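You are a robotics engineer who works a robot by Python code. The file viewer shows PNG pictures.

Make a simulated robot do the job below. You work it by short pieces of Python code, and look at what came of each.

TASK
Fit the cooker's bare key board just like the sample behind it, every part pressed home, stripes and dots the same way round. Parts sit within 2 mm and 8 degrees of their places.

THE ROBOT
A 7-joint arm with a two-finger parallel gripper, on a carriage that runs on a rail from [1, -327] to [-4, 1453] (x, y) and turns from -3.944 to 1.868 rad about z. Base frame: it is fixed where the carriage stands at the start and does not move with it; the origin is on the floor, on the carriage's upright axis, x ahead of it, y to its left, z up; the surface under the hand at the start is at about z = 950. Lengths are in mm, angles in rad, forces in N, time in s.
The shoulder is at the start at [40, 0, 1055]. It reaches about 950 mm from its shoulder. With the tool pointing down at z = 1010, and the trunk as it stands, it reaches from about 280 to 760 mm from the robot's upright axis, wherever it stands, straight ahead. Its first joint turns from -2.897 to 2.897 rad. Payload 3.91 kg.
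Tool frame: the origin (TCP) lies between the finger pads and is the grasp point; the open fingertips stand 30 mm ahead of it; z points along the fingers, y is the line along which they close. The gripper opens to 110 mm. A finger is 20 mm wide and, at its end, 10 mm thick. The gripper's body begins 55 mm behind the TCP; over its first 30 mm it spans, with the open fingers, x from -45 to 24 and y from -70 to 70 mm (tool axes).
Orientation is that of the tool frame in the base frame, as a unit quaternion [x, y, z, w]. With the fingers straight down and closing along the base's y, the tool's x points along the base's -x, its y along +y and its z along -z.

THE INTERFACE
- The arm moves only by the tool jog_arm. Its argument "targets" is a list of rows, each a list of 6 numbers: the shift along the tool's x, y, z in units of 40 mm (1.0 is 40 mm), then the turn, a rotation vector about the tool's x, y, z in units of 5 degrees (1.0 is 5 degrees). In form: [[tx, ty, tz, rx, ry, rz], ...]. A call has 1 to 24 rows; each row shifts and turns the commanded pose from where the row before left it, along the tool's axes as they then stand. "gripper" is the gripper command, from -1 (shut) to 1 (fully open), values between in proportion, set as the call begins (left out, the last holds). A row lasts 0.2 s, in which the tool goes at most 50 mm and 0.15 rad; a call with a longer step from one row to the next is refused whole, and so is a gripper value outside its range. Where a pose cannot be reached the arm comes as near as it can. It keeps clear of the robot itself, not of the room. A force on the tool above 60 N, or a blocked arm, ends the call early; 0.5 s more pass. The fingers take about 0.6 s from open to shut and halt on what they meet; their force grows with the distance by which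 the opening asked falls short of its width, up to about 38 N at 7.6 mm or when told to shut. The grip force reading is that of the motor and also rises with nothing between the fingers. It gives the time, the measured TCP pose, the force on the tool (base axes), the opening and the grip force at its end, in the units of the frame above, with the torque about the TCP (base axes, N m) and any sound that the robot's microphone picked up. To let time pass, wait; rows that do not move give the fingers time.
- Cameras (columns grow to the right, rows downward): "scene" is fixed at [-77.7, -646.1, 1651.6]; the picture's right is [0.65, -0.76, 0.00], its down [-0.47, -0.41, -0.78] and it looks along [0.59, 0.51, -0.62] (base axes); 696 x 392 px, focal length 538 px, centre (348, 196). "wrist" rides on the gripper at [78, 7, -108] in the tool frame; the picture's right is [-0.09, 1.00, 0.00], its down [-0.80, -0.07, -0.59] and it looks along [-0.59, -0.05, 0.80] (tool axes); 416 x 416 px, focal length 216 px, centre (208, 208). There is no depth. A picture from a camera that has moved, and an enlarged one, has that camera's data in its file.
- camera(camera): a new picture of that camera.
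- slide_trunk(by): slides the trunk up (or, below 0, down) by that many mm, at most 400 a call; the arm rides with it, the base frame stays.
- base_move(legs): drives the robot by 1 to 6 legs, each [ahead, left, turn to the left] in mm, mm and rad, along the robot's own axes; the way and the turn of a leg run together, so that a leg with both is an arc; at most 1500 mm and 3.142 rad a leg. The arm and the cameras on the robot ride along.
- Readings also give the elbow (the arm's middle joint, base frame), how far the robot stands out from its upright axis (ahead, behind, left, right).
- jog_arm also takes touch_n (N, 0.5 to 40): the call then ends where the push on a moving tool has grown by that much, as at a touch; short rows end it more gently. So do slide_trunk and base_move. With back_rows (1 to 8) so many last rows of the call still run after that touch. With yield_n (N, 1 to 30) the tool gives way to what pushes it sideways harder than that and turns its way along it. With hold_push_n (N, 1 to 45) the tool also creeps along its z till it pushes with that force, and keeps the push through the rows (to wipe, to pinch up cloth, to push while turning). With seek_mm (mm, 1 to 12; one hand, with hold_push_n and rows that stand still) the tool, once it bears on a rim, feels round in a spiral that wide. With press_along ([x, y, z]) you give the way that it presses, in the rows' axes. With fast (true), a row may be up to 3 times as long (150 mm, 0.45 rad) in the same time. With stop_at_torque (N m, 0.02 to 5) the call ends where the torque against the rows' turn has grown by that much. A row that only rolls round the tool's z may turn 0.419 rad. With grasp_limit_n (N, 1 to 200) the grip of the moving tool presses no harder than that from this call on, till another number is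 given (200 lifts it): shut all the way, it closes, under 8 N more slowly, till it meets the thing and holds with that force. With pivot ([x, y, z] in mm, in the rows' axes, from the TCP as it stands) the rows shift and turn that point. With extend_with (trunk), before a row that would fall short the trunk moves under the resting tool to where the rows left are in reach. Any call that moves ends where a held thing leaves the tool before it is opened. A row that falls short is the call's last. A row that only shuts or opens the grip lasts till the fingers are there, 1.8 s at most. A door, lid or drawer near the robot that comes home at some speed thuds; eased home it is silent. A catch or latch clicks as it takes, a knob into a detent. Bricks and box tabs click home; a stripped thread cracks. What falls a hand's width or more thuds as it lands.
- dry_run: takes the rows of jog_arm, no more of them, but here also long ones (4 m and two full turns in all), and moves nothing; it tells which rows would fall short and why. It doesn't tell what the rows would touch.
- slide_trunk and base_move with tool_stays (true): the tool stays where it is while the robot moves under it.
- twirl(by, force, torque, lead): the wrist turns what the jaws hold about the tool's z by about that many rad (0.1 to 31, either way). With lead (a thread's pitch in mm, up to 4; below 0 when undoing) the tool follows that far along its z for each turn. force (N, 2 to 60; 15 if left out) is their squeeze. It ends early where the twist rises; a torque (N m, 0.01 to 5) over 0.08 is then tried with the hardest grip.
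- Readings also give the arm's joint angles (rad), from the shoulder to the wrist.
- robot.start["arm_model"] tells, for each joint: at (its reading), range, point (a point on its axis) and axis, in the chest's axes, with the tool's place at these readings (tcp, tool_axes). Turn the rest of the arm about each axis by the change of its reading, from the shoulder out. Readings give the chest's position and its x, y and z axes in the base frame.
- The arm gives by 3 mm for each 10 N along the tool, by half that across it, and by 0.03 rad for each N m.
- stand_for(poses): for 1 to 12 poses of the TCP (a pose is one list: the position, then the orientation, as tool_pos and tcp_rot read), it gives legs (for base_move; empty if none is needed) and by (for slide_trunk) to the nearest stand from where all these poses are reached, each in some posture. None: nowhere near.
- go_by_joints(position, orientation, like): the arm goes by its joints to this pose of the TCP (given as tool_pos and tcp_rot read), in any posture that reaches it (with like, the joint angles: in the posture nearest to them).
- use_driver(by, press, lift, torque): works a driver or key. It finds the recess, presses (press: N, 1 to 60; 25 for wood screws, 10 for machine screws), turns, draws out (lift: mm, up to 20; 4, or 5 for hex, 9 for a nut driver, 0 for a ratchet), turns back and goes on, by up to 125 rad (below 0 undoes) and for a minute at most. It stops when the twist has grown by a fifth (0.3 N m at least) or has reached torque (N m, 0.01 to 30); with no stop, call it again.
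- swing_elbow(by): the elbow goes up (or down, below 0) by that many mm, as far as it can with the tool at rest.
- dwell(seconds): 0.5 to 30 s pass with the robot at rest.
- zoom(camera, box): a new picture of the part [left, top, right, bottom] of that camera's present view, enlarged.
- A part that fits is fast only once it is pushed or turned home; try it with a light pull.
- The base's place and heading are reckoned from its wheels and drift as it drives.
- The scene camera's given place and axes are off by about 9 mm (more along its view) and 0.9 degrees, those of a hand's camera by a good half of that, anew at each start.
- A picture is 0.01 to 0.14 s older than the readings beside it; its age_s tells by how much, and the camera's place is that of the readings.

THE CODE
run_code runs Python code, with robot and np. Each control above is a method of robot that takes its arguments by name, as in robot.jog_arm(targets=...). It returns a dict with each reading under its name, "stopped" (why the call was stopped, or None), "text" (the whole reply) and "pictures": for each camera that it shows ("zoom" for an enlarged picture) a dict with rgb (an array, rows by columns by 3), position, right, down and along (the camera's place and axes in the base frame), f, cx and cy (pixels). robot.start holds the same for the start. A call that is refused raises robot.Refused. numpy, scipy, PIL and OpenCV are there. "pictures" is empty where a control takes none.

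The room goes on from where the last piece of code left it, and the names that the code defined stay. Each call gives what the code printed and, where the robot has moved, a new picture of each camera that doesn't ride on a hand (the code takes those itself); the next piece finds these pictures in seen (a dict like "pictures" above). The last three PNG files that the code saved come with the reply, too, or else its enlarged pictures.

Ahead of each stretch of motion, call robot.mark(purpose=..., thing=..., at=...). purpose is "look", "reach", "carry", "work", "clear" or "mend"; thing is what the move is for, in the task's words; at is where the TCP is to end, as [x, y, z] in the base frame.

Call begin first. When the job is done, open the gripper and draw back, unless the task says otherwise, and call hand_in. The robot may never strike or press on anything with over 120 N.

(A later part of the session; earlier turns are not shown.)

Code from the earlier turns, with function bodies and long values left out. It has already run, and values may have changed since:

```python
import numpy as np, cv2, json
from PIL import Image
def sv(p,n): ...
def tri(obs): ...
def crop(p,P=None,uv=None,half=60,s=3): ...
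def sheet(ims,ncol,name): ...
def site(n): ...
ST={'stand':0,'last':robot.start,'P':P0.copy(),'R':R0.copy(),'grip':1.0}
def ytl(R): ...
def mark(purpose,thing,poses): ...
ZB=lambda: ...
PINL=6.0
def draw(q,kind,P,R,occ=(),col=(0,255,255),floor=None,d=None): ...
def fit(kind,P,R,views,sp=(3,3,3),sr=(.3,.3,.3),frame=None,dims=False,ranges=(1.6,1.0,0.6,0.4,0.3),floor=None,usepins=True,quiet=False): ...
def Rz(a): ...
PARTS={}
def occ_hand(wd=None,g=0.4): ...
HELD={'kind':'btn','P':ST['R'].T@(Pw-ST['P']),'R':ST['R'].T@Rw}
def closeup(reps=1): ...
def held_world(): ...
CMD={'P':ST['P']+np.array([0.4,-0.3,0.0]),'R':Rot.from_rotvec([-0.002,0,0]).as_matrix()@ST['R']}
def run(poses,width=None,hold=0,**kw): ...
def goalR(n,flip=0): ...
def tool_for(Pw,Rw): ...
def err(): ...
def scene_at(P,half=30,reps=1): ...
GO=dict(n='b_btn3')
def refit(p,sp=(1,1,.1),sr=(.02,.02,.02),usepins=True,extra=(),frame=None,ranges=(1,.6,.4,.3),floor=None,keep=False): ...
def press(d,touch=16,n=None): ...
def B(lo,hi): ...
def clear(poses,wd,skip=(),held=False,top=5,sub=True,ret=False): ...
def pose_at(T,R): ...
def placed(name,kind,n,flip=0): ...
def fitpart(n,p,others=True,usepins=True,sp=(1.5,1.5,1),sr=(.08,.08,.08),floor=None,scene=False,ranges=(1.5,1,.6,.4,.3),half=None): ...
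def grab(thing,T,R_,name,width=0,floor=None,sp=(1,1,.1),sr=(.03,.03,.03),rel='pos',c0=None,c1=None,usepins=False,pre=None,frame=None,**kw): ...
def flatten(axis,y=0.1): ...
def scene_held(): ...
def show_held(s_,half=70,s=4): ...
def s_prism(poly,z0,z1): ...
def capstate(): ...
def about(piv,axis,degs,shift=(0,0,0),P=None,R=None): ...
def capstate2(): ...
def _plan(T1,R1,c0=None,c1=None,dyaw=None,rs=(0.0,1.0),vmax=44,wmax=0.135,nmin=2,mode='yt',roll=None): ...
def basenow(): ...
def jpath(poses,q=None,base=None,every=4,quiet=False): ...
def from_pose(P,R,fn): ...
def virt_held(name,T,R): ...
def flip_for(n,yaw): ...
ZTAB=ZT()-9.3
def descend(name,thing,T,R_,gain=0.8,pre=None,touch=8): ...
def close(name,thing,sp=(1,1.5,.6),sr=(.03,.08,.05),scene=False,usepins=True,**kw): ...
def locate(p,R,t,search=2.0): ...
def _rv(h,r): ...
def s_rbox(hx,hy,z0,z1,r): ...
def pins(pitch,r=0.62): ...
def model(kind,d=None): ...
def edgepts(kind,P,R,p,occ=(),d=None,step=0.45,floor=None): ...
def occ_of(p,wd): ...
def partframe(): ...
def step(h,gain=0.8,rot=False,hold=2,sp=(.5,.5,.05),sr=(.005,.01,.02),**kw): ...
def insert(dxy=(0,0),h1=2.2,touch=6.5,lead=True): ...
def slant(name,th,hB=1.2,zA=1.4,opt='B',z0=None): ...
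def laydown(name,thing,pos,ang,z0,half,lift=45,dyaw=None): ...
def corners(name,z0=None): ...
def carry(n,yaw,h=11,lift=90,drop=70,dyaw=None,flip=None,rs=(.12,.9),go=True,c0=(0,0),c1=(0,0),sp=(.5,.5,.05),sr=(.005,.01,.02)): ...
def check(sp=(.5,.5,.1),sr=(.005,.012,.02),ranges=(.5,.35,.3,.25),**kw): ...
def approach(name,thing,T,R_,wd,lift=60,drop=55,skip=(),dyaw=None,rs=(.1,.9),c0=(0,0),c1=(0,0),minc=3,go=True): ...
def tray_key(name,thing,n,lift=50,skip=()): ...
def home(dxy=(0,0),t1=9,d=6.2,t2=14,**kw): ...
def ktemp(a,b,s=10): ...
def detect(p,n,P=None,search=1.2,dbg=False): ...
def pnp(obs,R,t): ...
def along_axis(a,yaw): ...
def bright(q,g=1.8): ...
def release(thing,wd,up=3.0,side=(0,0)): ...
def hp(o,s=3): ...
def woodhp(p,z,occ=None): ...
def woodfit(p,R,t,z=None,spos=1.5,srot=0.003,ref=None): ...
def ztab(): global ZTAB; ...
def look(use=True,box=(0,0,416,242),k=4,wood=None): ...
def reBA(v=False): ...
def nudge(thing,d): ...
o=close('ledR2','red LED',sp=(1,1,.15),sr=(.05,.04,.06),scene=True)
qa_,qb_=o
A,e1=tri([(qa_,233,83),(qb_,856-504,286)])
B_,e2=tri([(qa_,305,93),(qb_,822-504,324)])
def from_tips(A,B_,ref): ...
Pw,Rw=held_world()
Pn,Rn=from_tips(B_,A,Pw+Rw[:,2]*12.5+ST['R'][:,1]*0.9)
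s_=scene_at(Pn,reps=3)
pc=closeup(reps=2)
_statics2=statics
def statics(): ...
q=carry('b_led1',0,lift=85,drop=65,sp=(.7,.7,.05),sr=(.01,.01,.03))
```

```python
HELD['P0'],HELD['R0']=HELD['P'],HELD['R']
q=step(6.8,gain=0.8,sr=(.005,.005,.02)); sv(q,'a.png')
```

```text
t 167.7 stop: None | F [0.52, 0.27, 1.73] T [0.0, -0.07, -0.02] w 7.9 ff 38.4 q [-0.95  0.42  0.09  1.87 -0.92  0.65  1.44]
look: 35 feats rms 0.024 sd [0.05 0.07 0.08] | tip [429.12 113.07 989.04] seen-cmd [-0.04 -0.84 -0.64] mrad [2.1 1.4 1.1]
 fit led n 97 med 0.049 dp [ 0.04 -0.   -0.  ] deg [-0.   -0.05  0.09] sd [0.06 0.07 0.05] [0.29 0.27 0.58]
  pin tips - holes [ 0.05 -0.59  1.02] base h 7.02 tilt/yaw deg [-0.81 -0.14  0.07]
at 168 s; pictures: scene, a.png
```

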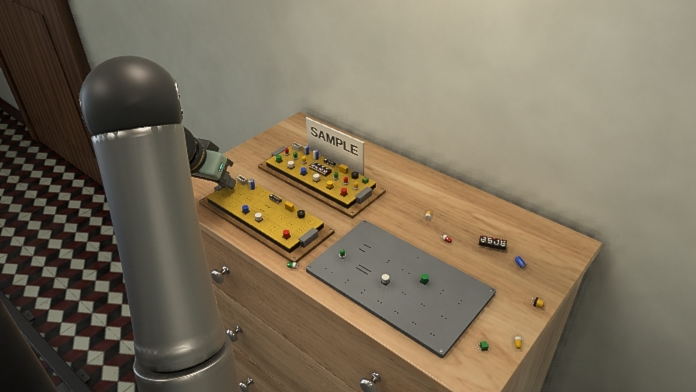

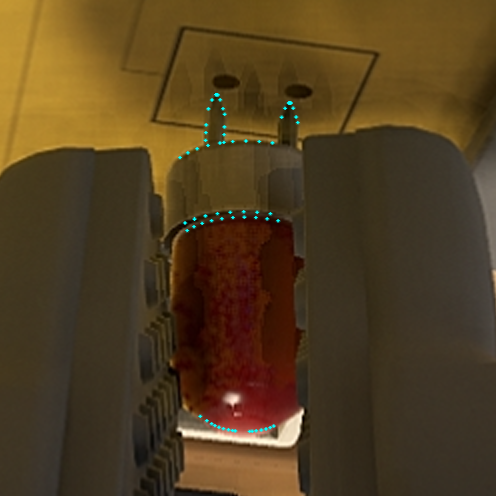

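```python
r=insert(dxy=(0,0.1),h1=3.0,touch=7); sv(check(sr=(.02,.04,.04),ranges=(.8,.5,.35,.3,.25)),'a.png')
```

```text
t 169.2 stop: None | F [0.8, -0.5, 6.2] T [0.02, -0.18, 0.04] w 7.9 ff 38.2 q [-0.96  0.42  0.08  1.87 -0.93  0.64  1.46]
look: 36 feats rms 0.027 sd [0.05 0.07 0.08] | tip [429.12 114.05 987.25] seen-cmd [ 0.02 -0.38  1.71] mrad [ 1.9 -2.2  1.4]
 fit led n 83 med 0.038 dp [ 0.04 -0.06  0.  ] deg [-0.02 -0.2   0.76] sd [0.16 0.08 0.1 ] [1.14 1.51 0.66]
  pin tips - holes [ 0.14  0.27 -0.76] base h 5.24 tilt/yaw deg [-1.41 -0.64  0.08]
at 169 s; pictures: scene, a.png
```

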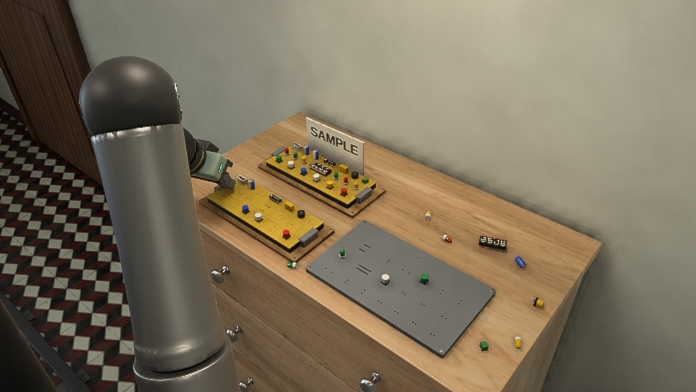

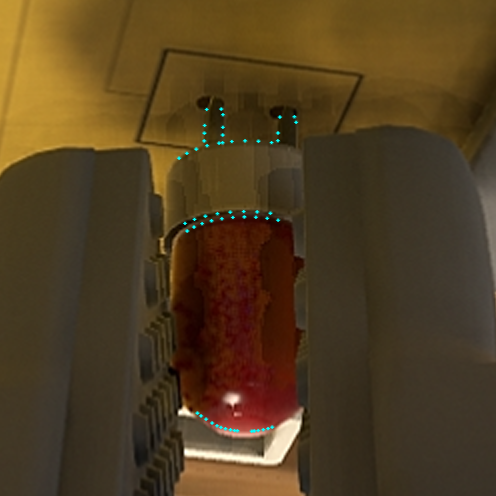

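```python
pl=[(CMD['P']+[0,-0.15,-d],CMD['R']) for d in(1,2,3,4,5)]; mark('work','red LED',pl); r=run(pl,touch_n=6,hold=2)
sv(check(sp=(1,.7,.3),sr=(.02,.04,.04),ranges=(.8,.5,.35,.3,.25)),'a.png')
```

```text
t 170.8 stop: None | F [0.85, 0.64, 5.62] T [0.04, -0.1, 0.04] w 7.9 ff 38.0 q [-0.96  0.43  0.08  1.88 -0.94  0.64  1.47]
   > heard: snap
look: 33 feats rms 0.027 sd [0.05 0.07 0.08] | tip [429.08 113.83 982.24] seen-cmd [-0.03 -0.46  1.7 ] mrad [ 2.1 -3.1  3.1]
 fit led n 69 med 0.033 dp [ 0.02 -0.01  0.03] deg [ 0.   -0.09  0.24] sd [0.21 0.37 0.28] [1.15 1.71 1.73]
  pin tips - holes [ 0.05  0.14 -5.79] base h 0.20 tilt/yaw deg [-0.93 -0.46  0.2 ]
at 171 s; pictures: scene, a.png
```

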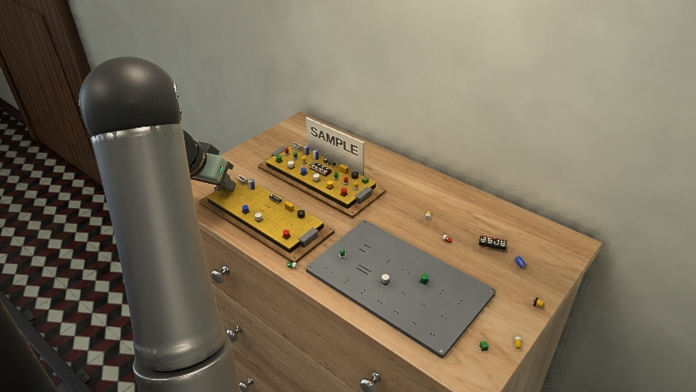

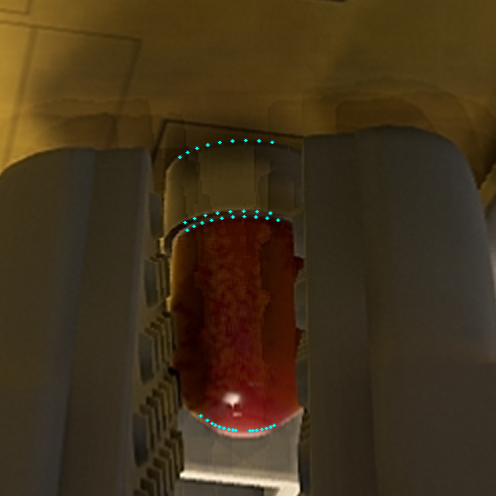

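```python
r=press(1.2,touch=6,n=1); placed('ledR2','led','b_led1',GO['flip'])
HK=dict(HELD)
def study(name,th,n,wd,hB=1.3,opt='B',flips=(0,180),z0=None):
    T,R_=slant(name,th,hB=hB,opt=opt,z0=z0); print(name,th,'pick',np.round(ytl(R_)),end=''); clear([pose_at(T,R_)],wd,skip=[name],top=3); virt_held(name,T,R_)
    for f in flips:
        T2,R2=tool_for(site(n),goalR(n,f)@np.eye(3)); y=ytl(R2); print('    place flip',f,np.round(y),end=''); clear([pose_at(T2,R2)],wd,skip=[name],top=4)
study('ledY2',60,'b_led6',15); study('ledY2',60,'b_led3',15)
study('btnY',60,'b_btn5',19); study('trim',68,'b_trim',15)
study('capL',62,'b_cap2',18,flips=(0 if goalR('b_cap2')[0,1]<0 else 180,)); study('capL',65,'b_cap2',18,hB=3,flips=(0 if goalR('b_cap2')[0,1]<0 else 180,))
HELD.clear(); HELD.update(HK); sv(check(),'a.png')
```

```text
t 171.6 stop: None | F [-0.19, -0.28, 7.88] T [0.02, -0.15, 0.08] w 7.9 ff 37.7 q [-0.96  0.43  0.08  1.88 -0.95  0.63  1.48]
ledY2 60 pick [-152.   63.    0.]  clear: tips-table 1.4@0, body-table 9.1@0, fing-table 11.1@0 of 1
    place flip 0 [ 63. -30.   0.]  clear: tips-clampR -1.7@0, tips-board 1.3@0, tips-btnR 4.2@0, tips-base 15.0@0 of 1
    place flip 180 [-117.  -30.    0.]  clear: tips-board 1.3@0, tips-btnR 7.2@0, tips-buzz 7.6@0, tips-clampR 9.4@0 of 1
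ledY2 60 pick [-152.   63.    0.]  clear: tips-table 1.4@0, body-table 9.1@0, fing-table 11.1@0 of 1
    place flip 0 [ 63. -30.   0.]  clear: tips-board 1.3@0, tips-btnB 8.4@0, fing-btnB 9.4@0, tips-base 15.0@0 of 1
    place flip 180 [-117.  -30.    0.]  clear: tips-capT -0.1@0, tips-board 1.3@0, fing-capT 2.7@0, fing-ledR2 13.2@0 of 1
btnY 60 pick [-81.  61.   0.]  clear: tips-table 1.4@0, fing-table 12.1@0, body-table 56.6@0 of 1
    place flip 0 [-88. -30.   0.]  clear: tips-board 1.3@0, fing-btnW1 10.3@0, tips-btnW1 11.2@0, tips-base 15.0@0 of 1
    place flip 180 [ 92. -30.   0.]  clear: tips-board 1.3@0, fing-btnR 10.3@0, tips-btnR 11.2@0, tips-base 15.0@0 of 1
trim 68 pick [-40.  69.   0.]  clear: body-table -2.1@0, tips-table 1.4@0, fing-ledY2 4.3@0 of 1
    place flip 0 [180. -22.   0.]  clear: tips-board 1.6@0, tips-buzz 2.5@0, tips-clampR 8.8@0, tips-base 15.0@0 of 1
    place flip 180 [ -0. -22.   0.]  clear: tips-clampR -1.7@0, tips-board 1.3@0, tips-buzz 2.5@0, tips-base 15.0@0 of 1
capL 62 pick [-123.   63.    0.]  clear: body-btnY -5.2@0, tips-table 1.4@0, body-table 8.0@0 of 1
    place flip 180 [  1. -28.  -0.]  clear: tips-board 1.3@0, tips-capT 3.7@0, tips-ic 5.3@0, fing-capT 13.6@0 of 1
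capL 65 pick [-123.   66.    0.]  clear: body-btnY -5.6@0, tips-table 1.4@0, body-table 3.1@0 of 1
    place flip 180 [  1. -25.   0.]  clear: tips-board 3.0@0, tips-capT 3.7@0, tips-ic 5.3@0, fing-capT 14.6@0 of 1
look: 33 feats rms 0.026 sd [0.05 0.07 0.08] | tip [429.06 113.84 981.85] seen-cmd [-0.05 -0.44  2.51] mrad [ 3.2 -4.3  2.2]
 fit led n 52 med 0.036 dp [0.02 0.07 0.  ] deg [-0.   -0.05  0.02] sd [0.1  0.24 0.1 ] [0.29 0.66 1.02]
  pin tips - holes [ 0.04  0.28 -6.18] base h -0.18 tilt/yaw deg [-0.65 -0.43  0.15]
at 172 s; pictures: scene, a.png
```

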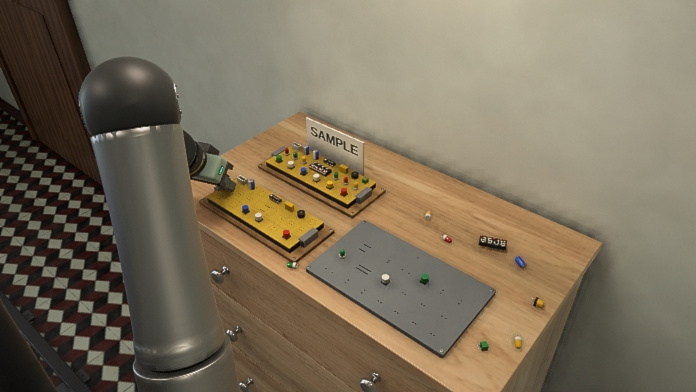

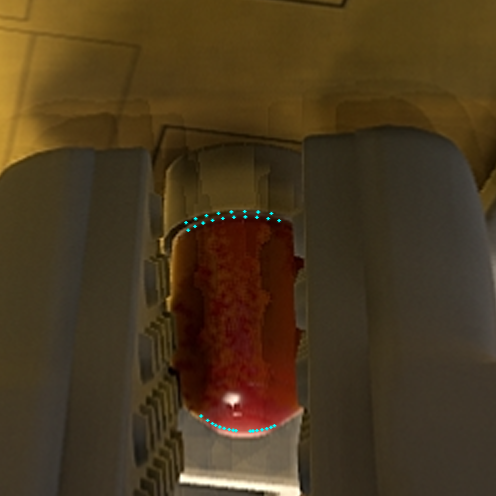

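```python
PARTS['capL'][2]=PARTS['capL'][2]@Rz(180)
release('red LED',13.5,up=2.8,side=(0,-0.3))
T,R_=slant('ledY2',61)
p=approach('ledY2','yellow LED',T+[0,0,15],R_,17,lift=85,drop=75,skip=['ledR2'],dyaw=-166,c0=(-10,0))
if p is not None:
    o=fitpart('ledY2',p,sp=(1,1,.3),sr=(.1,.1,.03),scene=True); sheet(o,2,'a.png')
```

```text
t 172.2 stop: None | F [-0.6, -0.7, -0.5] T [-0.02, 0.01, -0.01] w 13.2 ff 0.1 q [-0.96  0.43  0.08  1.88 -0.94  0.64  1.46]
   rows 29, least margin 0.26 at j4 row 26, max err 0.0, joint travel 2.6
  path: [('tips-table', 16.4, 27.0), ('body-table', 22.0, 27.0), ('fing-table', 25.7, 27.0), ('fing-trim', 26.9, 27.0), ('tips-trim', 28.7, 27.0)]
t 178.9 stop: None | F [0.11, -0.51, 0.12] T [0.01, 0.02, 0.03] w 17.4 ff 0.0 q [ 0.51  0.47 -0.42  2.25  1.61  1.24  0.52]
look: 17 feats rms 0.010 sd [0.05 0.03 0.06] | tip [ 475.03 -516.7   974.82] seen-cmd [-0.08 -0.73 -0.4 ] mrad [ 0.9  2.8 -0.7]
it 2 HE t [  83.05    7.58 -116.95] sd [0.14 0.14 0.27] rot mrad [10.27 -2.46 -7.3 ] sd [0.31 0.31 0.51] z [959.83 973.82] [0.25 0.25] scale 0.9993 [-0.28  0.16 -0.03  0.  ]
 fit led n 752 med 0.077 dp [ 0.07 -0.06  0.04] deg [-2.67 -2.31  0.18] sd [0.03 0.03 0.06] [1.27 0.76 0.28]
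   ledY2 [ 480.67 -513.14  955.71] axis [-0.88 -0.47 -0.06] pinline [-0.29  0.42  0.86]
at 179 s; pictures: scene, a.png
```

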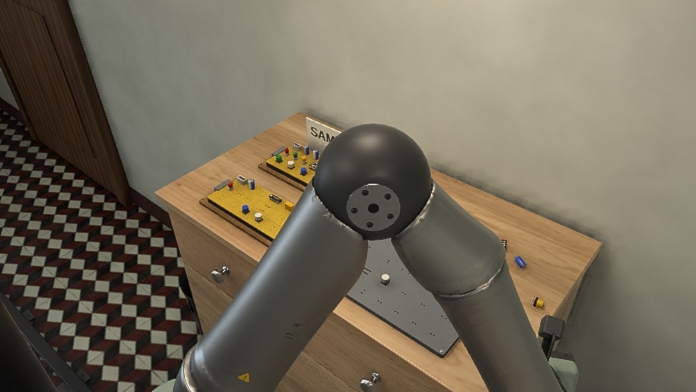

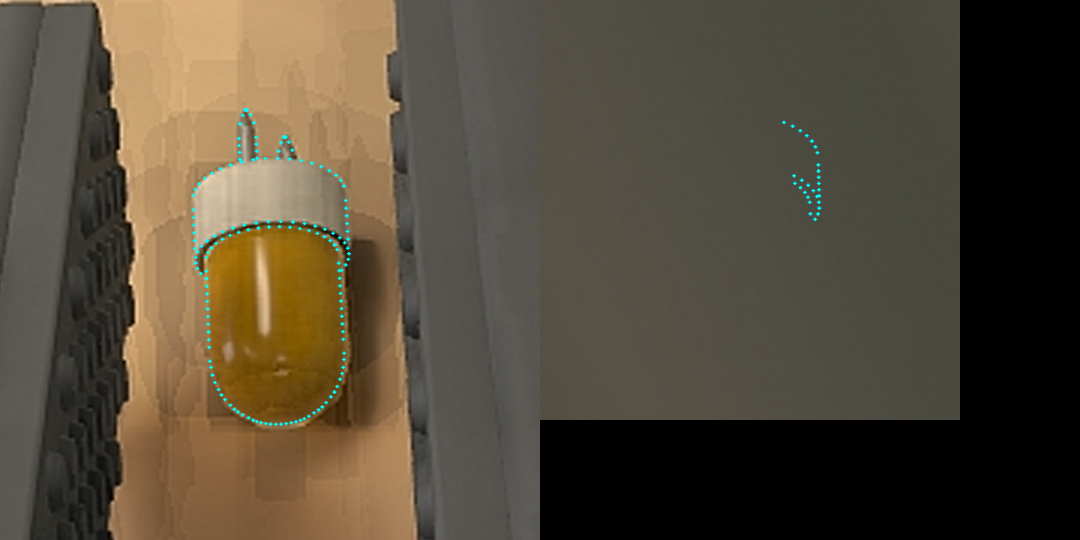

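```python
import inspect
p=look()
o=fitpart('ledY2',p,others=False,floor=ZTAB)
print(ST.get('z0'))
T,R_=slant('ledY2',61,hB=1.3,zA=1.3); print(T,ytl(R_),CMD['P'],ytl(CMD['R']))
sheet(o+[p['rgb']],2,'a.png')
```

```text
look: 17 feats rms 0.009 sd [0.05 0.03 0.06] | tip [ 475.   -516.71  974.83] seen-cmd [-0.07 -0.59 -0.32] mrad [ 0.7  2.2 -0.5]
 fit led n 247 med 0.080 dp [-0.14 -0.16  0.26] deg [-0.97 -0.32  1.17] sd [0.33 0.21 0.59] [1.93 1.22 0.44]
   ledY2 [ 480.54 -513.29  955.97] axis [-0.87 -0.49 -0.06] pinline [-0.3   0.43  0.85]
None
[ 474.96 -516.44  960.2 ] (np.float64(-150.52298595813218), np.float64(64.34697106379565), np.float64(0.0)) [ 451.28 -528.83  988.37] (np.float64(-152.12505197451765), np.float64(63.71181693711316), np.float64(-0.036224091386637375))
at 179 s; pictures: none, as the robot has not moved
```

```python
o=fitpart('ledY2',p,others=True,floor=ZTAB)
T,R_=slant('ledY2',61,hB=1.3,zA=1.3)
p=descend('ledY2','yellow LED',T,R_,pre=14.5)
o=fitpart('ledY2',p,others=True,floor=ZTAB); corners('ledY2')
sheet(o+[p['rgb']],2,'a.png')
```

```text
 fit led n 758 med 0.076 dp [ 0.14  0.15 -0.24] deg [ 0.76  0.11 -1.22] sd [0.03 0.03 0.06] [1.18 0.73 0.27]
   ledY2 [ 480.68 -513.14  955.72] axis [-0.88 -0.47 -0.06] pinline [-0.29  0.42  0.86]
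  clear: tips-table 1.5@4, body-table 6.7@4, fing-table 10.4@4 of 5
t 180.5 stop: None | F [0.0, 0.23, -0.2] T [0.01, 0.01, -0.02] w 14.0 ff 0.0 q [ 0.52  0.52 -0.41  2.25  1.63  1.27  0.47]
look: 16 feats rms 0.009 sd [0.04 0.04 0.06] | tip [ 474.59 -515.62  961.21] seen-cmd [-0.45  0.19  0.78] mrad [ 0.7 -1.7  2.4]
   low corner 2.28 over surface, board-side corner h 1.35, sideways 0.68
 fit led n 748 med 0.073 dp [-0.01 -0.02  0.  ] deg [-1.6  -0.82 -0.3 ] sd [0.03 0.03 0.06] [1.25 0.72 0.27]
   ledY2 [ 480.67 -513.16  955.73] axis [-0.88 -0.47 -0.06] pinline [-0.3   0.45  0.84]
   low corner 2.28 over surface, board-side corner h 1.34, sideways 0.66
at 181 s; pictures: scene
```

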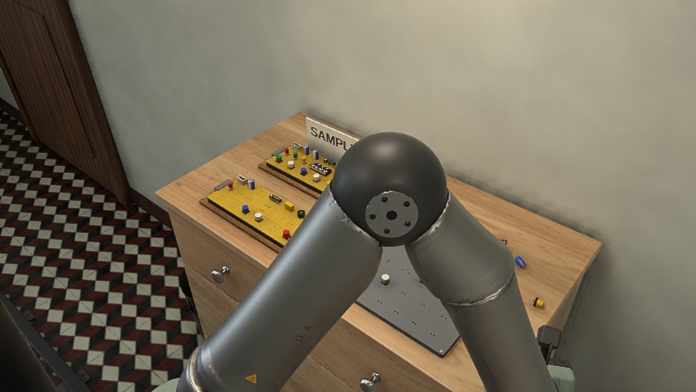

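```python
nudge('yellow LED',ST['R'][:,1]*0.5+np.array([0,0,-0.9]))
p=look(); corners('ledY2')
o=close('ledY2','yellow LED',sp=(1,1,.3),sr=(.15,.08,.08))
sheet(o+[p['rgb']],2,'a.png')
```

```text
t 181.0 stop: None | F [0.2, -0.7, -0.5] T [-0.01, 0.05, 0.0] w 14.0 ff 0.0 q [ 0.52  0.52 -0.41  2.24  1.63  1.27  0.47]
look: 16 feats rms 0.010 sd [0.05 0.04 0.06] | tip [ 475.32 -516.43  960.09] seen-cmd [ 0.13 -0.22  0.41] mrad [ 0.7 -0.6  2. ]
   low corner 1.17 over surface, board-side corner h 1.14, sideways -0.39
t 182.0 stop: None | F [0.3, 0.14, 0.17] T [0.01, 0.0, 0.01] w 8.3 ff 37.8 q [ 0.52  0.52 -0.41  2.24  1.63  1.27  0.47]
look: 16 feats rms 0.010 sd [0.04 0.04 0.06] | tip [ 475.3  -516.45  960.19] seen-cmd [ 0.09 -0.19  0.43] mrad [ 0.5 -0.8  1.6]
 fit led n 79 med 0.064 dp [-0.53 -0.33  0.02] deg [-1.88 -5.63 -1.93] sd [0.21 0.16 0.29] [5.63 0.79 0.96]
 held at [-1.07 -0.17 38.05] axis [-0.39 -0.04 -0.92] pinline [ 0.8  -0.51 -0.32]
   low corner 1.27 over surface, board-side corner h 3.02, sideways -0.57
at 182 s; pictures: scene
```

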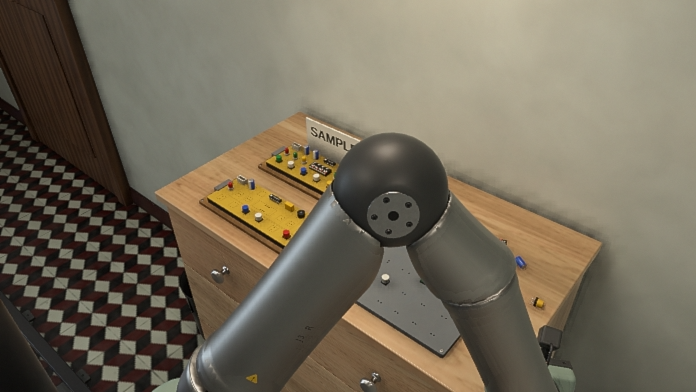

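View /workdir/runs/start0/a.png

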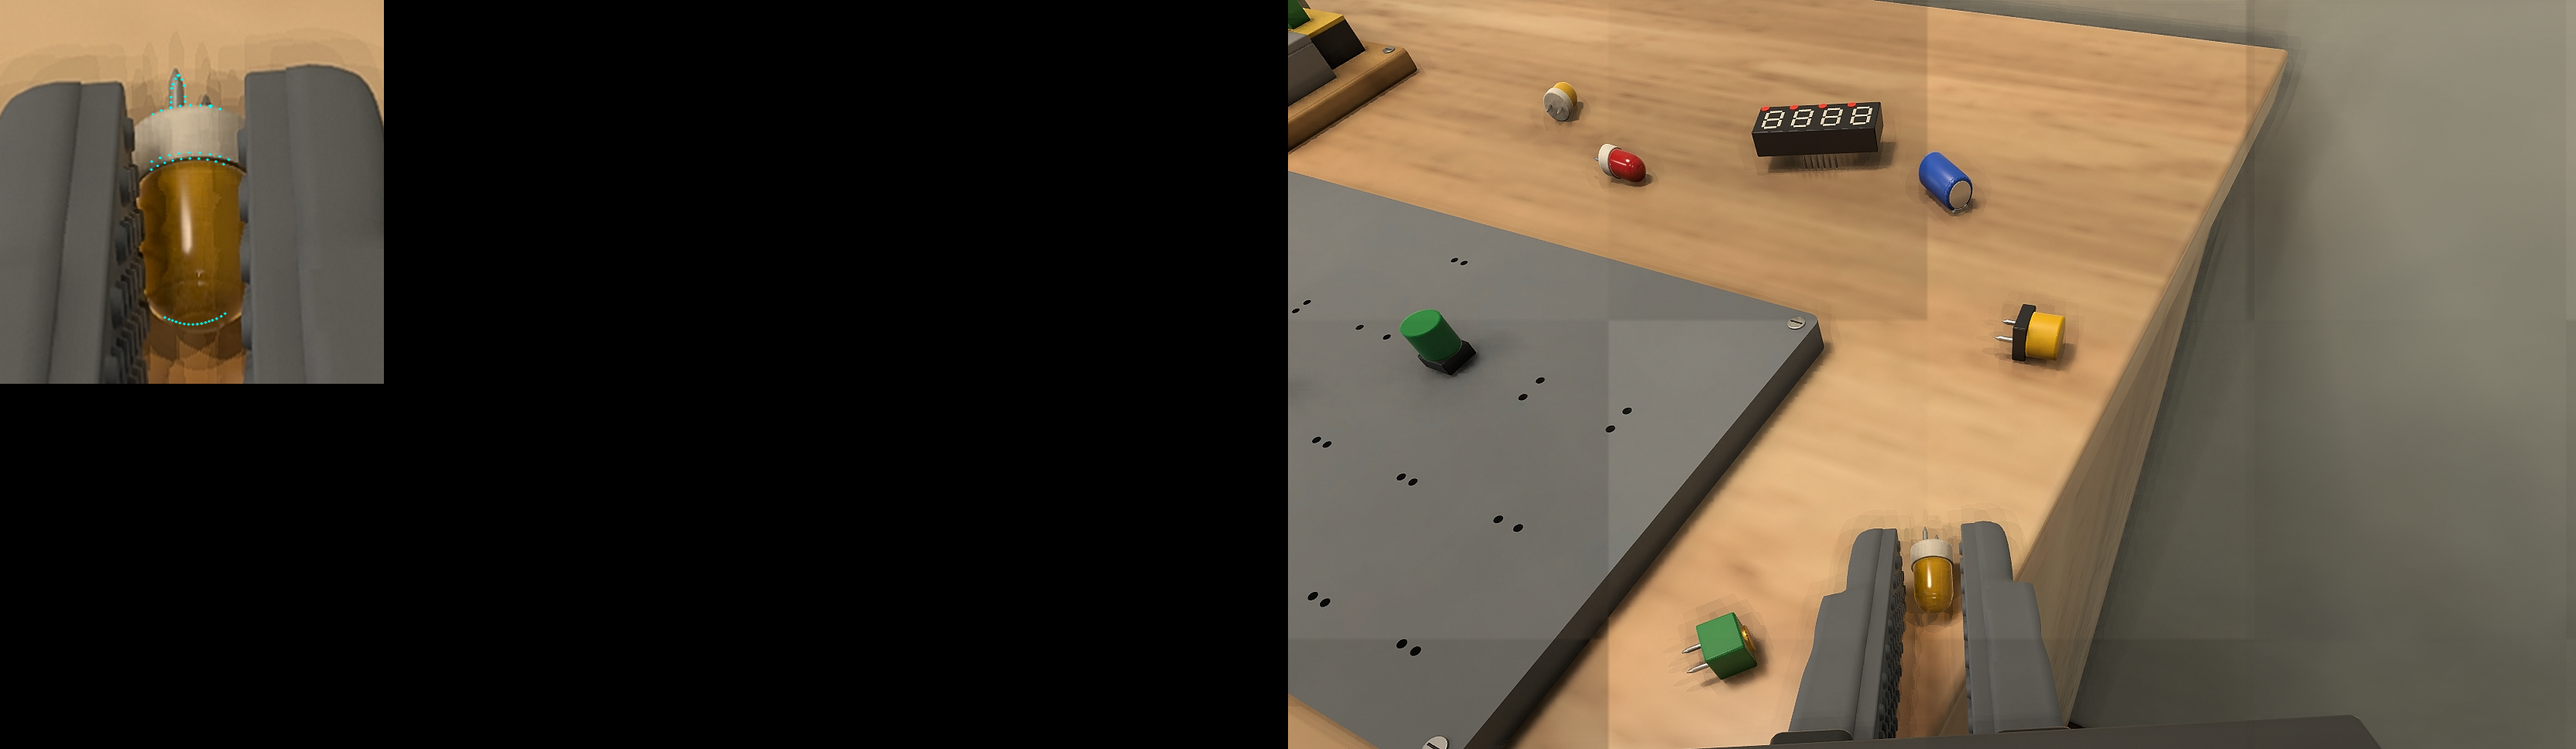

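```python
pc=closeup(reps=2)
Image.fromarray(show_held(pc)['rgb'] if isinstance(show_held(pc),dict) else show_held(pc)).save('a.png')
```

```text
at 182 s; pictures: a.png
```

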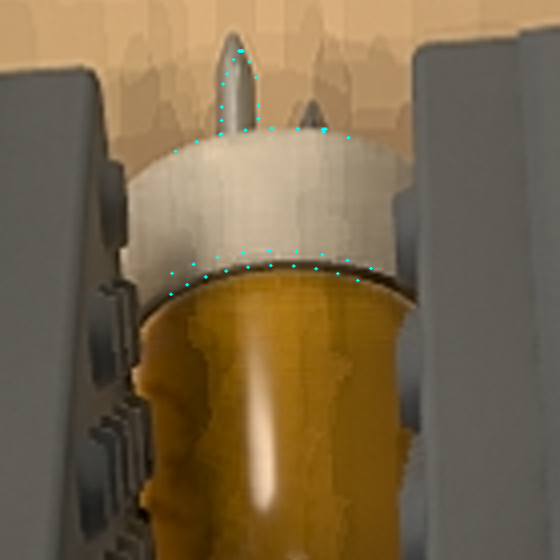

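```python
a0=np.array([-0.88,-0.47,-0.06]); a0/=np.linalg.norm(a0); y0=np.array([-0.3,0.45,0.84]); y0-=a0*(a0@y0); y0/=np.linalg.norm(y0)
R0=np.stack([np.cross(y0,a0),y0,a0],1); P0=np.array([480.67,-513.16,955.73])
c=ST['R'][:,1]; fr=np.stack([a0,c,np.cross(a0,c)],1)
outs=[];cands=[]
for dy in (0,0.4):
  for sr in [(.15,.015,.06),(.15,.04,.08)]:
    P1,R1,_=fit('led',P0+c*dy,R0,[(pc,occ_hand())],sp=(.7,.7,.2),sr=sr,frame=fr,ranges=(.8,.6,.4,.3,.25))
    cands.append((P1,R1)); print(ST['R'].T@(P1-ST['P']),ST['R'].T@R1[:,2],ST['R'].T@R1[:,1])
    outs.append(draw(crop(pc,P1+R1[:,2]*5,half=100,s=3),'led',P1,R1,occ_hand()))
sheet(outs,2,'a.png')
```

```text
fit led n 101 med 0.045 dp [-0.95  0.09  0.08] deg [-3.46  0.34  0.09] sd [0.14 0.09 0.19] [2.42 0.52 0.73]
[-0.83 -0.25 38.39] [-0.49 -0.   -0.87] [ 0.76 -0.49 -0.42]
 fit led n 77 med 0.041 dp [-0.48  0.18  0.03] deg [-5.1  -2.65  0.12] sd [0.2  0.12 0.19] [3.67 1.18 0.74]
[-1.09 -0.16 38.  ] [-0.44 -0.   -0.9 ] [ 0.8  -0.46 -0.39]
 fit led n 94 med 0.053 dp [-0.86 -0.06  0.07] deg [-0.12  0.03 -0.63] sd [0.15 0.11 0.19] [3.35 0.7  0.75]
[-0.87  0.   38.31] [-0.48 -0.02 -0.88] [ 0.74 -0.54 -0.4 ]
 fit led n 87 med 0.040 dp [-0.57  0.01  0.04] deg [ 1.38 -2.04 -0.79] sd [0.2  0.1  0.19] [3.37 1.27 0.7 ]
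[-1.04  0.07 38.07] [-0.45 -0.02 -0.89] [ 0.75 -0.56 -0.36]
at 182 s; pictures: a.png
```

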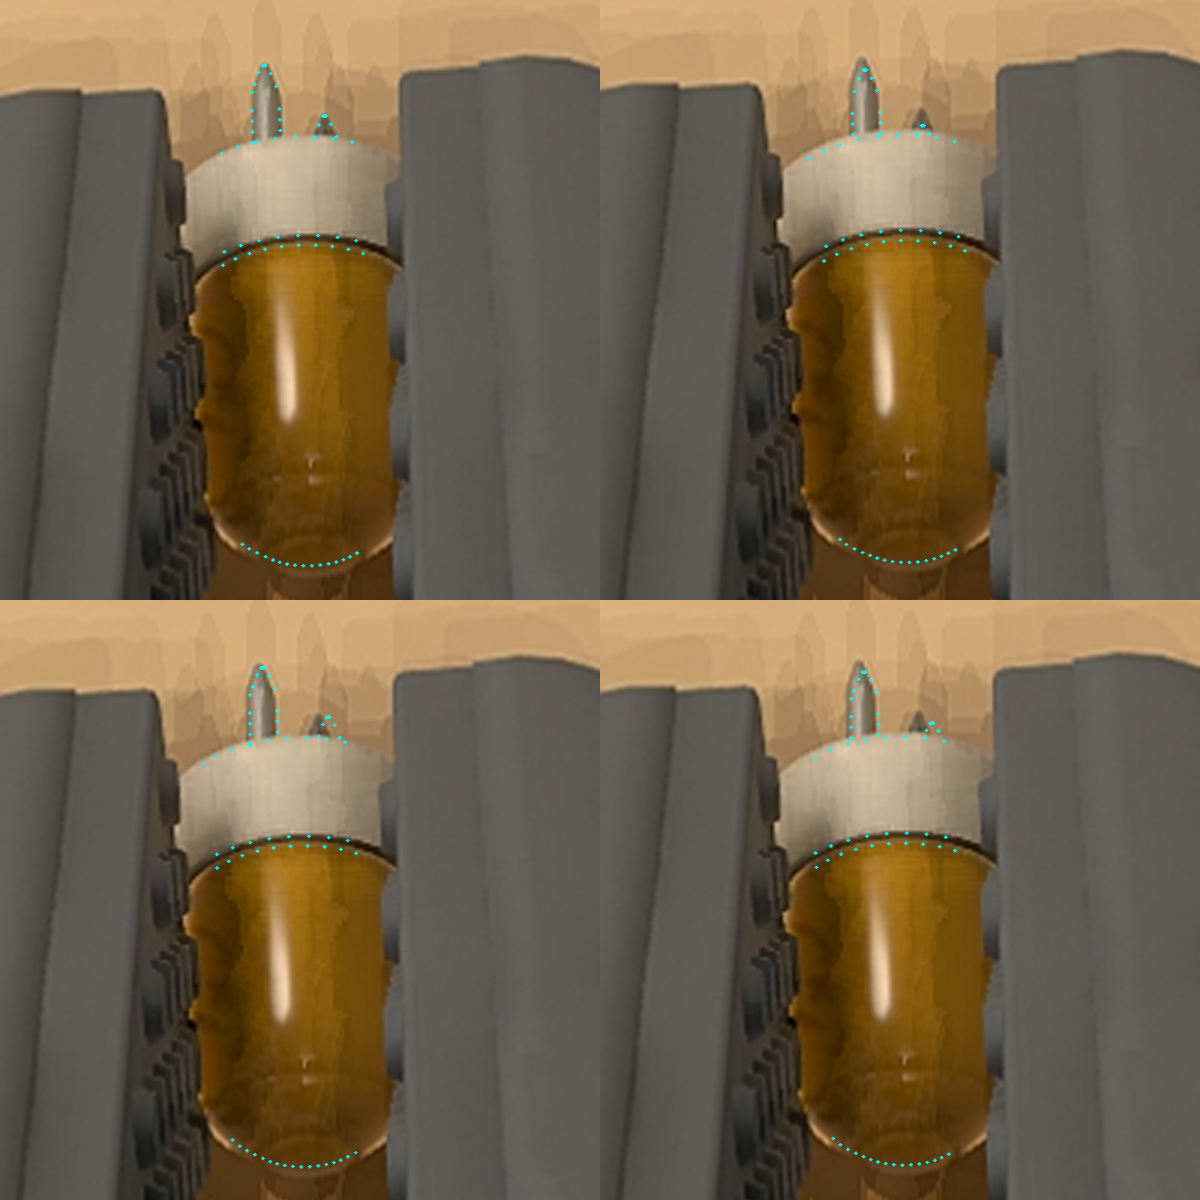

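```python
P1,R1=cands[0]
HELD['P']=HELD['P0']=ST['R'].T@(P1-ST['P']); HELD['R']=HELD['R0']=ST['R'].T@R1
PARTS['ledY2']=['led',P1,R1]; corners('ledY2')
q=carry('b_led6',-117,h=11,sp=(.4,.4,.05),sr=(.008,.008,.03))
if q:
    s_=scene_held(); sheet([q,show_held(s_)],2,'a.png')
```

```text
low corner 1.27 over surface, board-side corner h 2.07, sideways -0.28
  to [434.9  -83.26 991.75] [-119.   -29.1   -0.2]
  clear: tips-board 2.0@0, tips-btnR 7.5@0, tips-buzz 8.5@0, tips-clampR 9.3@0 of 1
   rows 17, least margin 0.22 at j4 row 2, max err 0.0, joint travel 2.8
  path: [('part-board', np.float64(5.0), 15.0), ('part-clampR', np.float64(12.0), 15.0), ('tips-board', np.float64(13.0), 15.0), ('tips-btnR', np.float64(13.8), 15.0), ('tips-buzz', np.float64(13.9), 15.0)]
t 185.9 stop: None | F [-0.07, 0.39, -0.53] T [0.01, -0.03, -0.04] w 8.6 ff 37.6 q [-0.58  0.57  0.08  1.57 -0.24  1.48  2.82]
look: 55 feats rms 0.038 sd [0.03 0.01 0.03] | tip [434.87 -84.14 990.38] seen-cmd [-0.03 -0.89 -1.37] mrad [-4.4 -1.6 -1.1]
 fit led n 109 med 0.040 dp [-0.05  0.07  0.  ] deg [ 0.    0.   -0.04] sd [0.06 0.07 0.05] [0.45 0.36 0.57]
  pin tips - holes [ 0.06 -0.98  3.6 ] base h 9.60 tilt/yaw deg [-0.27 -0.13 -0.06]
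at 186 s; pictures: scene, a.png
```

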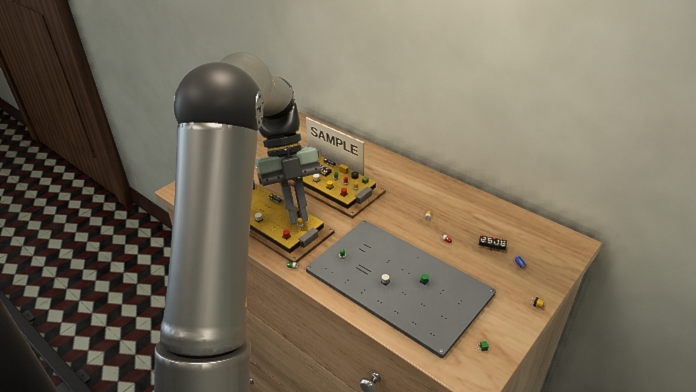

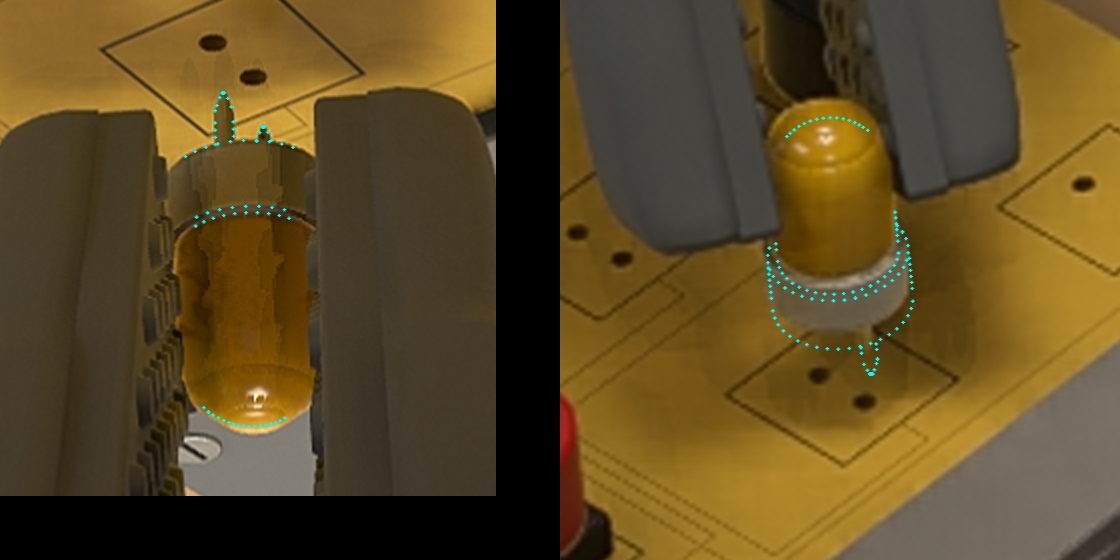

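```python
pc=closeup(reps=2)
q=refit(pc,sp=(1.5,1.5,1.5),sr=(.06,.06,.06),frame=partframe(),extra=[s_],ranges=(2,1.5,1,.6,.4,.3,.25),keep=True); err()
print(HELD['P'],HELD['R'][:,2],HELD['R'][:,1])
sheet([q,show_held(s_)],2,'a.png')
```

```text
fit led n 283 med 0.072 dp [0.69 0.19 1.14] deg [ 0.07 -0.27  0.35] sd [0.04 0.05 0.07] [1.59 0.45 0.43]
  pin tips - holes [ 0.66 -0.04  4.33] base h 10.33 tilt/yaw deg [-0.31  0.34  0.  ]
[-0.16 -0.06 37.23] [-0.48  0.   -0.88] [ 0.76 -0.49 -0.42]
at 186 s; pictures: a.png
```

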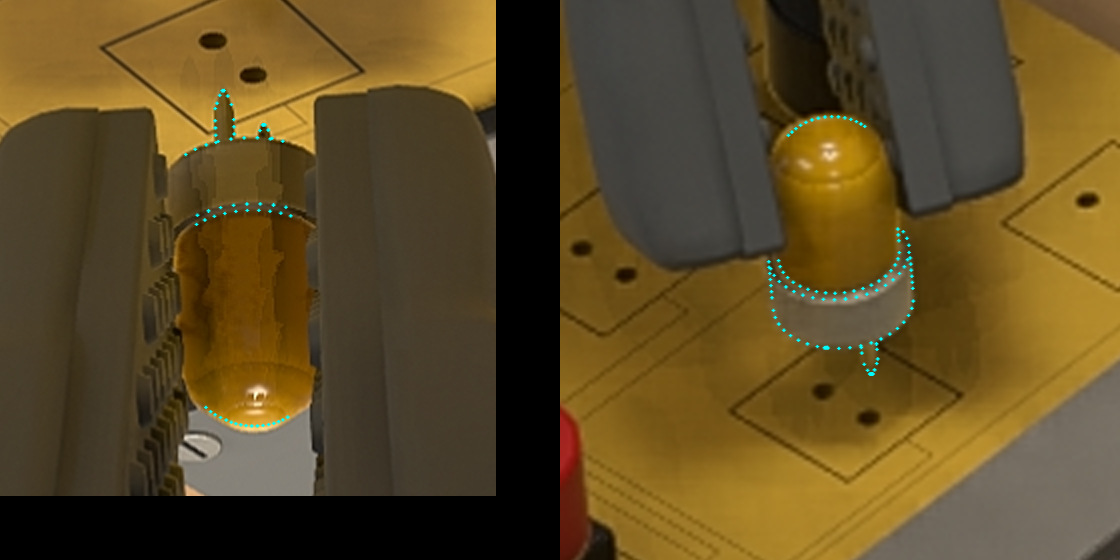

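```python
q=step(7,sp=(.2,.2,.05))
s_=scene_held(); q=refit(closeup(),sp=(.5,.5,.5),sr=(.01,.01,.02),frame=partframe(),extra=[s_],ranges=(.6,.4,.3,.25),keep=True); err()
sheet([q,show_held(s_)],2,'a.png')
```

```text
t 186.6 stop: None | F [-0.26, -0.27, -0.03] T [0.0, 0.0, 0.03] w 8.6 ff 37.6 q [-0.58  0.57  0.08  1.58 -0.24  1.48  2.82]
look: 52 feats rms 0.041 sd [0.03 0.01 0.03] | tip [434.19 -83.4  987.36] seen-cmd [-0.17 -0.   -0.79] mrad [-3.  -1.2 -1.2]
 fit led n 109 med 0.036 dp [ 0.01 -0.   -0.  ] deg [ 0.   -0.17  0.06] sd [0.07 0.06 0.05] [0.28 0.43 0.49]
  pin tips - holes [-0.04  0.69  1.31] base h 7.31 tilt/yaw deg [-0.41  0.49 -0.02]
 fit led n 272 med 0.064 dp [0.02 0.01 0.01] deg [ 0.   -0.14  0.2 ] sd [0.04 0.05 0.07] [0.55 0.4  0.41]
  pin tips - holes [-0.04  0.71  1.32] base h 7.32 tilt/yaw deg [-0.31  0.6  -0.02]
at 187 s; pictures: scene, a.png
```

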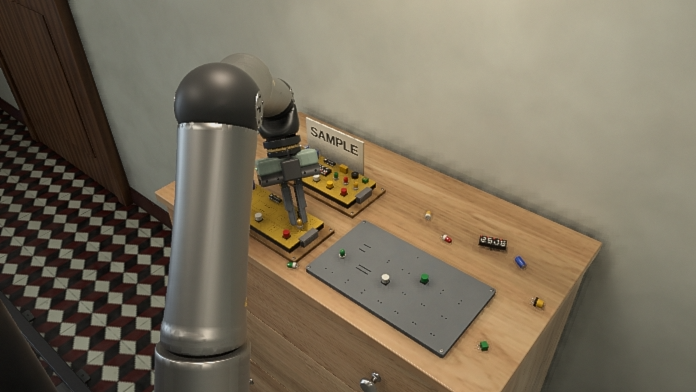

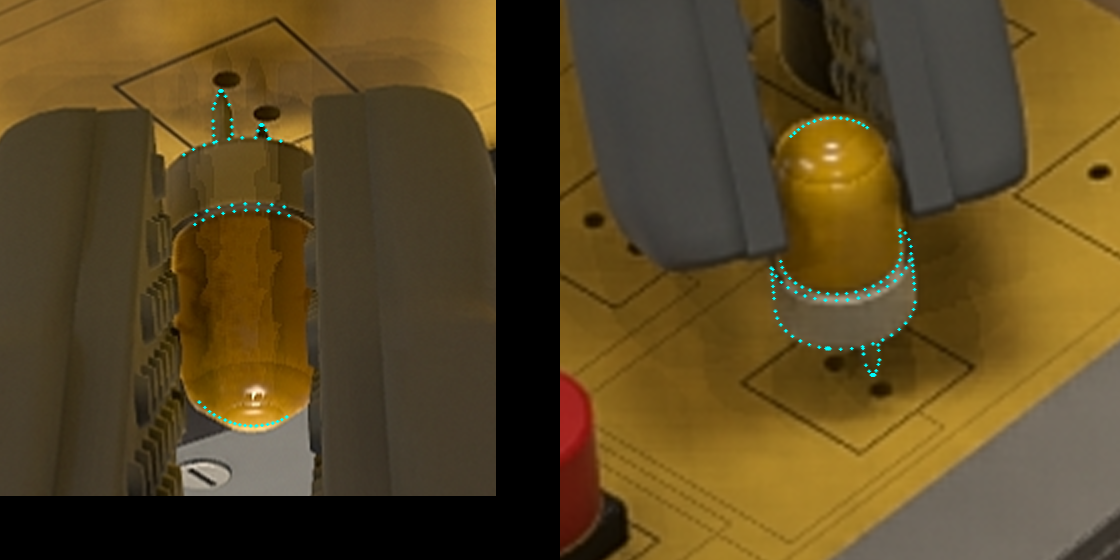

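```python
r=insert(dxy=(0,0),h1=2.2,touch=9,lead=True)
q=check(sp=(.3,.3,.1)); s_=scene_held()
sheet([q,show_held(s_)],2,'a.png')
```

```text
t 188.4 stop: None | F [-2.8, -2.0, 4.6] T [-0.12, 0.12, -0.01] w 8.6 ff 38.4 q [-0.58  0.58  0.08  1.57 -0.24  1.48  2.82]
look: 48 feats rms 0.040 sd [0.03 0.01 0.03] | tip [434.38 -83.93 983.94] seen-cmd [0.01 0.18 1.08] mrad [-5.7  1.9 -1.6]
 fit led n 83 med 0.033 dp [-0.02 -0.01  0.  ] deg [0.   0.01 0.07] sd [0.1 0.1 0.1] [0.29 0.64 0.62]
  pin tips - holes [ 0.09  0.15 -2.09] base h 3.91 tilt/yaw deg [-0.46  0.82 -0.06]
at 188 s; pictures: scene, a.png
```

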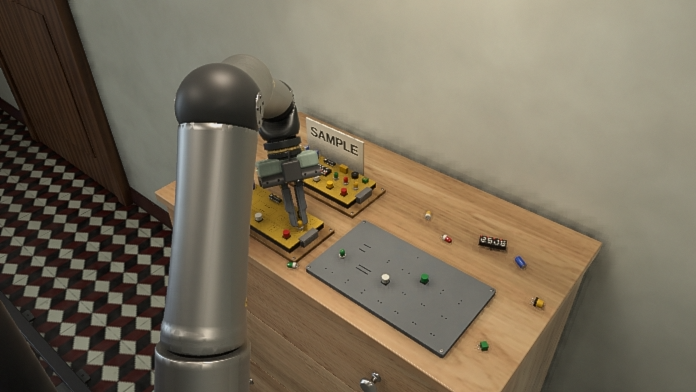

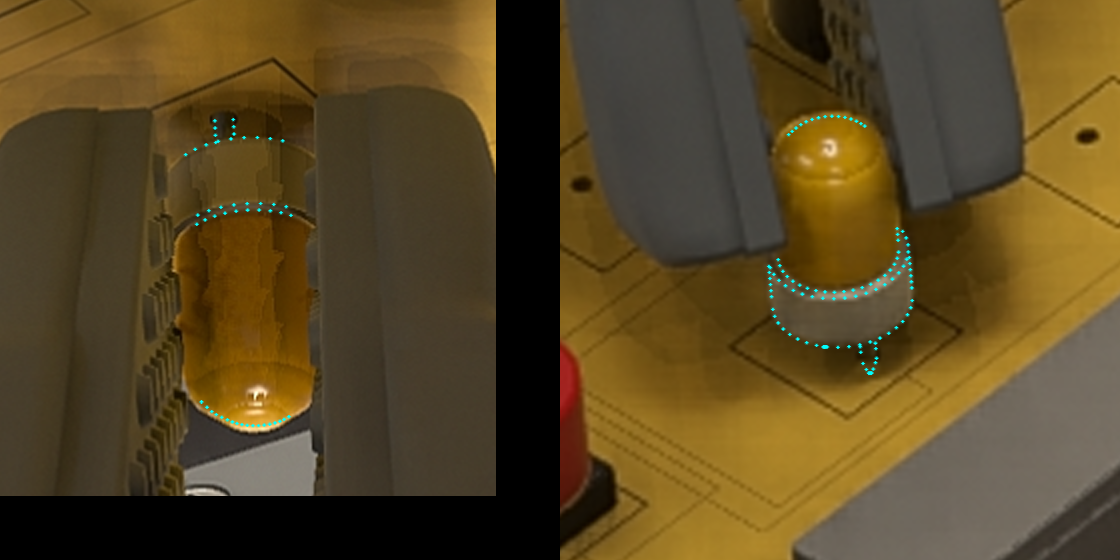

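```python
r=press(6.2,touch=14)
print(r['text'][-400:])
q=check(sp=(.3,.3,.3)); s_=scene_held()
sheet([q,show_held(s_)],2,'a.png')
```

```text
t 190.0 stop: None | F [-4.91, -0.28, 10.33] T [-0.17, 0.26, -0.03] w 8.6 ff 38.1 q [-0.58  0.59  0.08  1.57 -0.24  1.47  2.82]
   > heard: snap
3, 0.586, 0.08, 1.574, -0.239, 1.471, 2.82]
elbow: [240.8, -180.4, 1350.5]
joints allow a turn about the tool's z of: [1.222, -6.283]
trunk travel left (down, up): [-501.0, 89.0]
robot x, y, heading: [-2.0, -317.4, -0.001]
stands out: [552.0, 209.0, 1980.0, 221.0]
chest position: [-0.9, -315.9, 1055.8]
chest axes: [[1.0, -0.0019, 0.0007], [0.0019, 1.0, 0.0002], [-0.0007, -0.0002, 1.0]]
heard: snap
look: 45 feats rms 0.037 sd [0.03 0.01 0.03] | tip [434.41 -83.81 979.76] seen-cmd [0.04 0.3  3.1 ] mrad [-7.   4.7 -2.8]
 fit led n 58 med 0.039 dp [ 0.01 -0.04 -0.01] deg [ 0.   -0.02 -0.15] sd [0.17 0.2  0.25] [0.29 0.66 0.92]
  pin tips - holes [ 0.07  0.25 -6.23] base h -0.23 tilt/yaw deg [-0.67  0.8  -0.12]
at 190 s; pictures: scene, a.png
```

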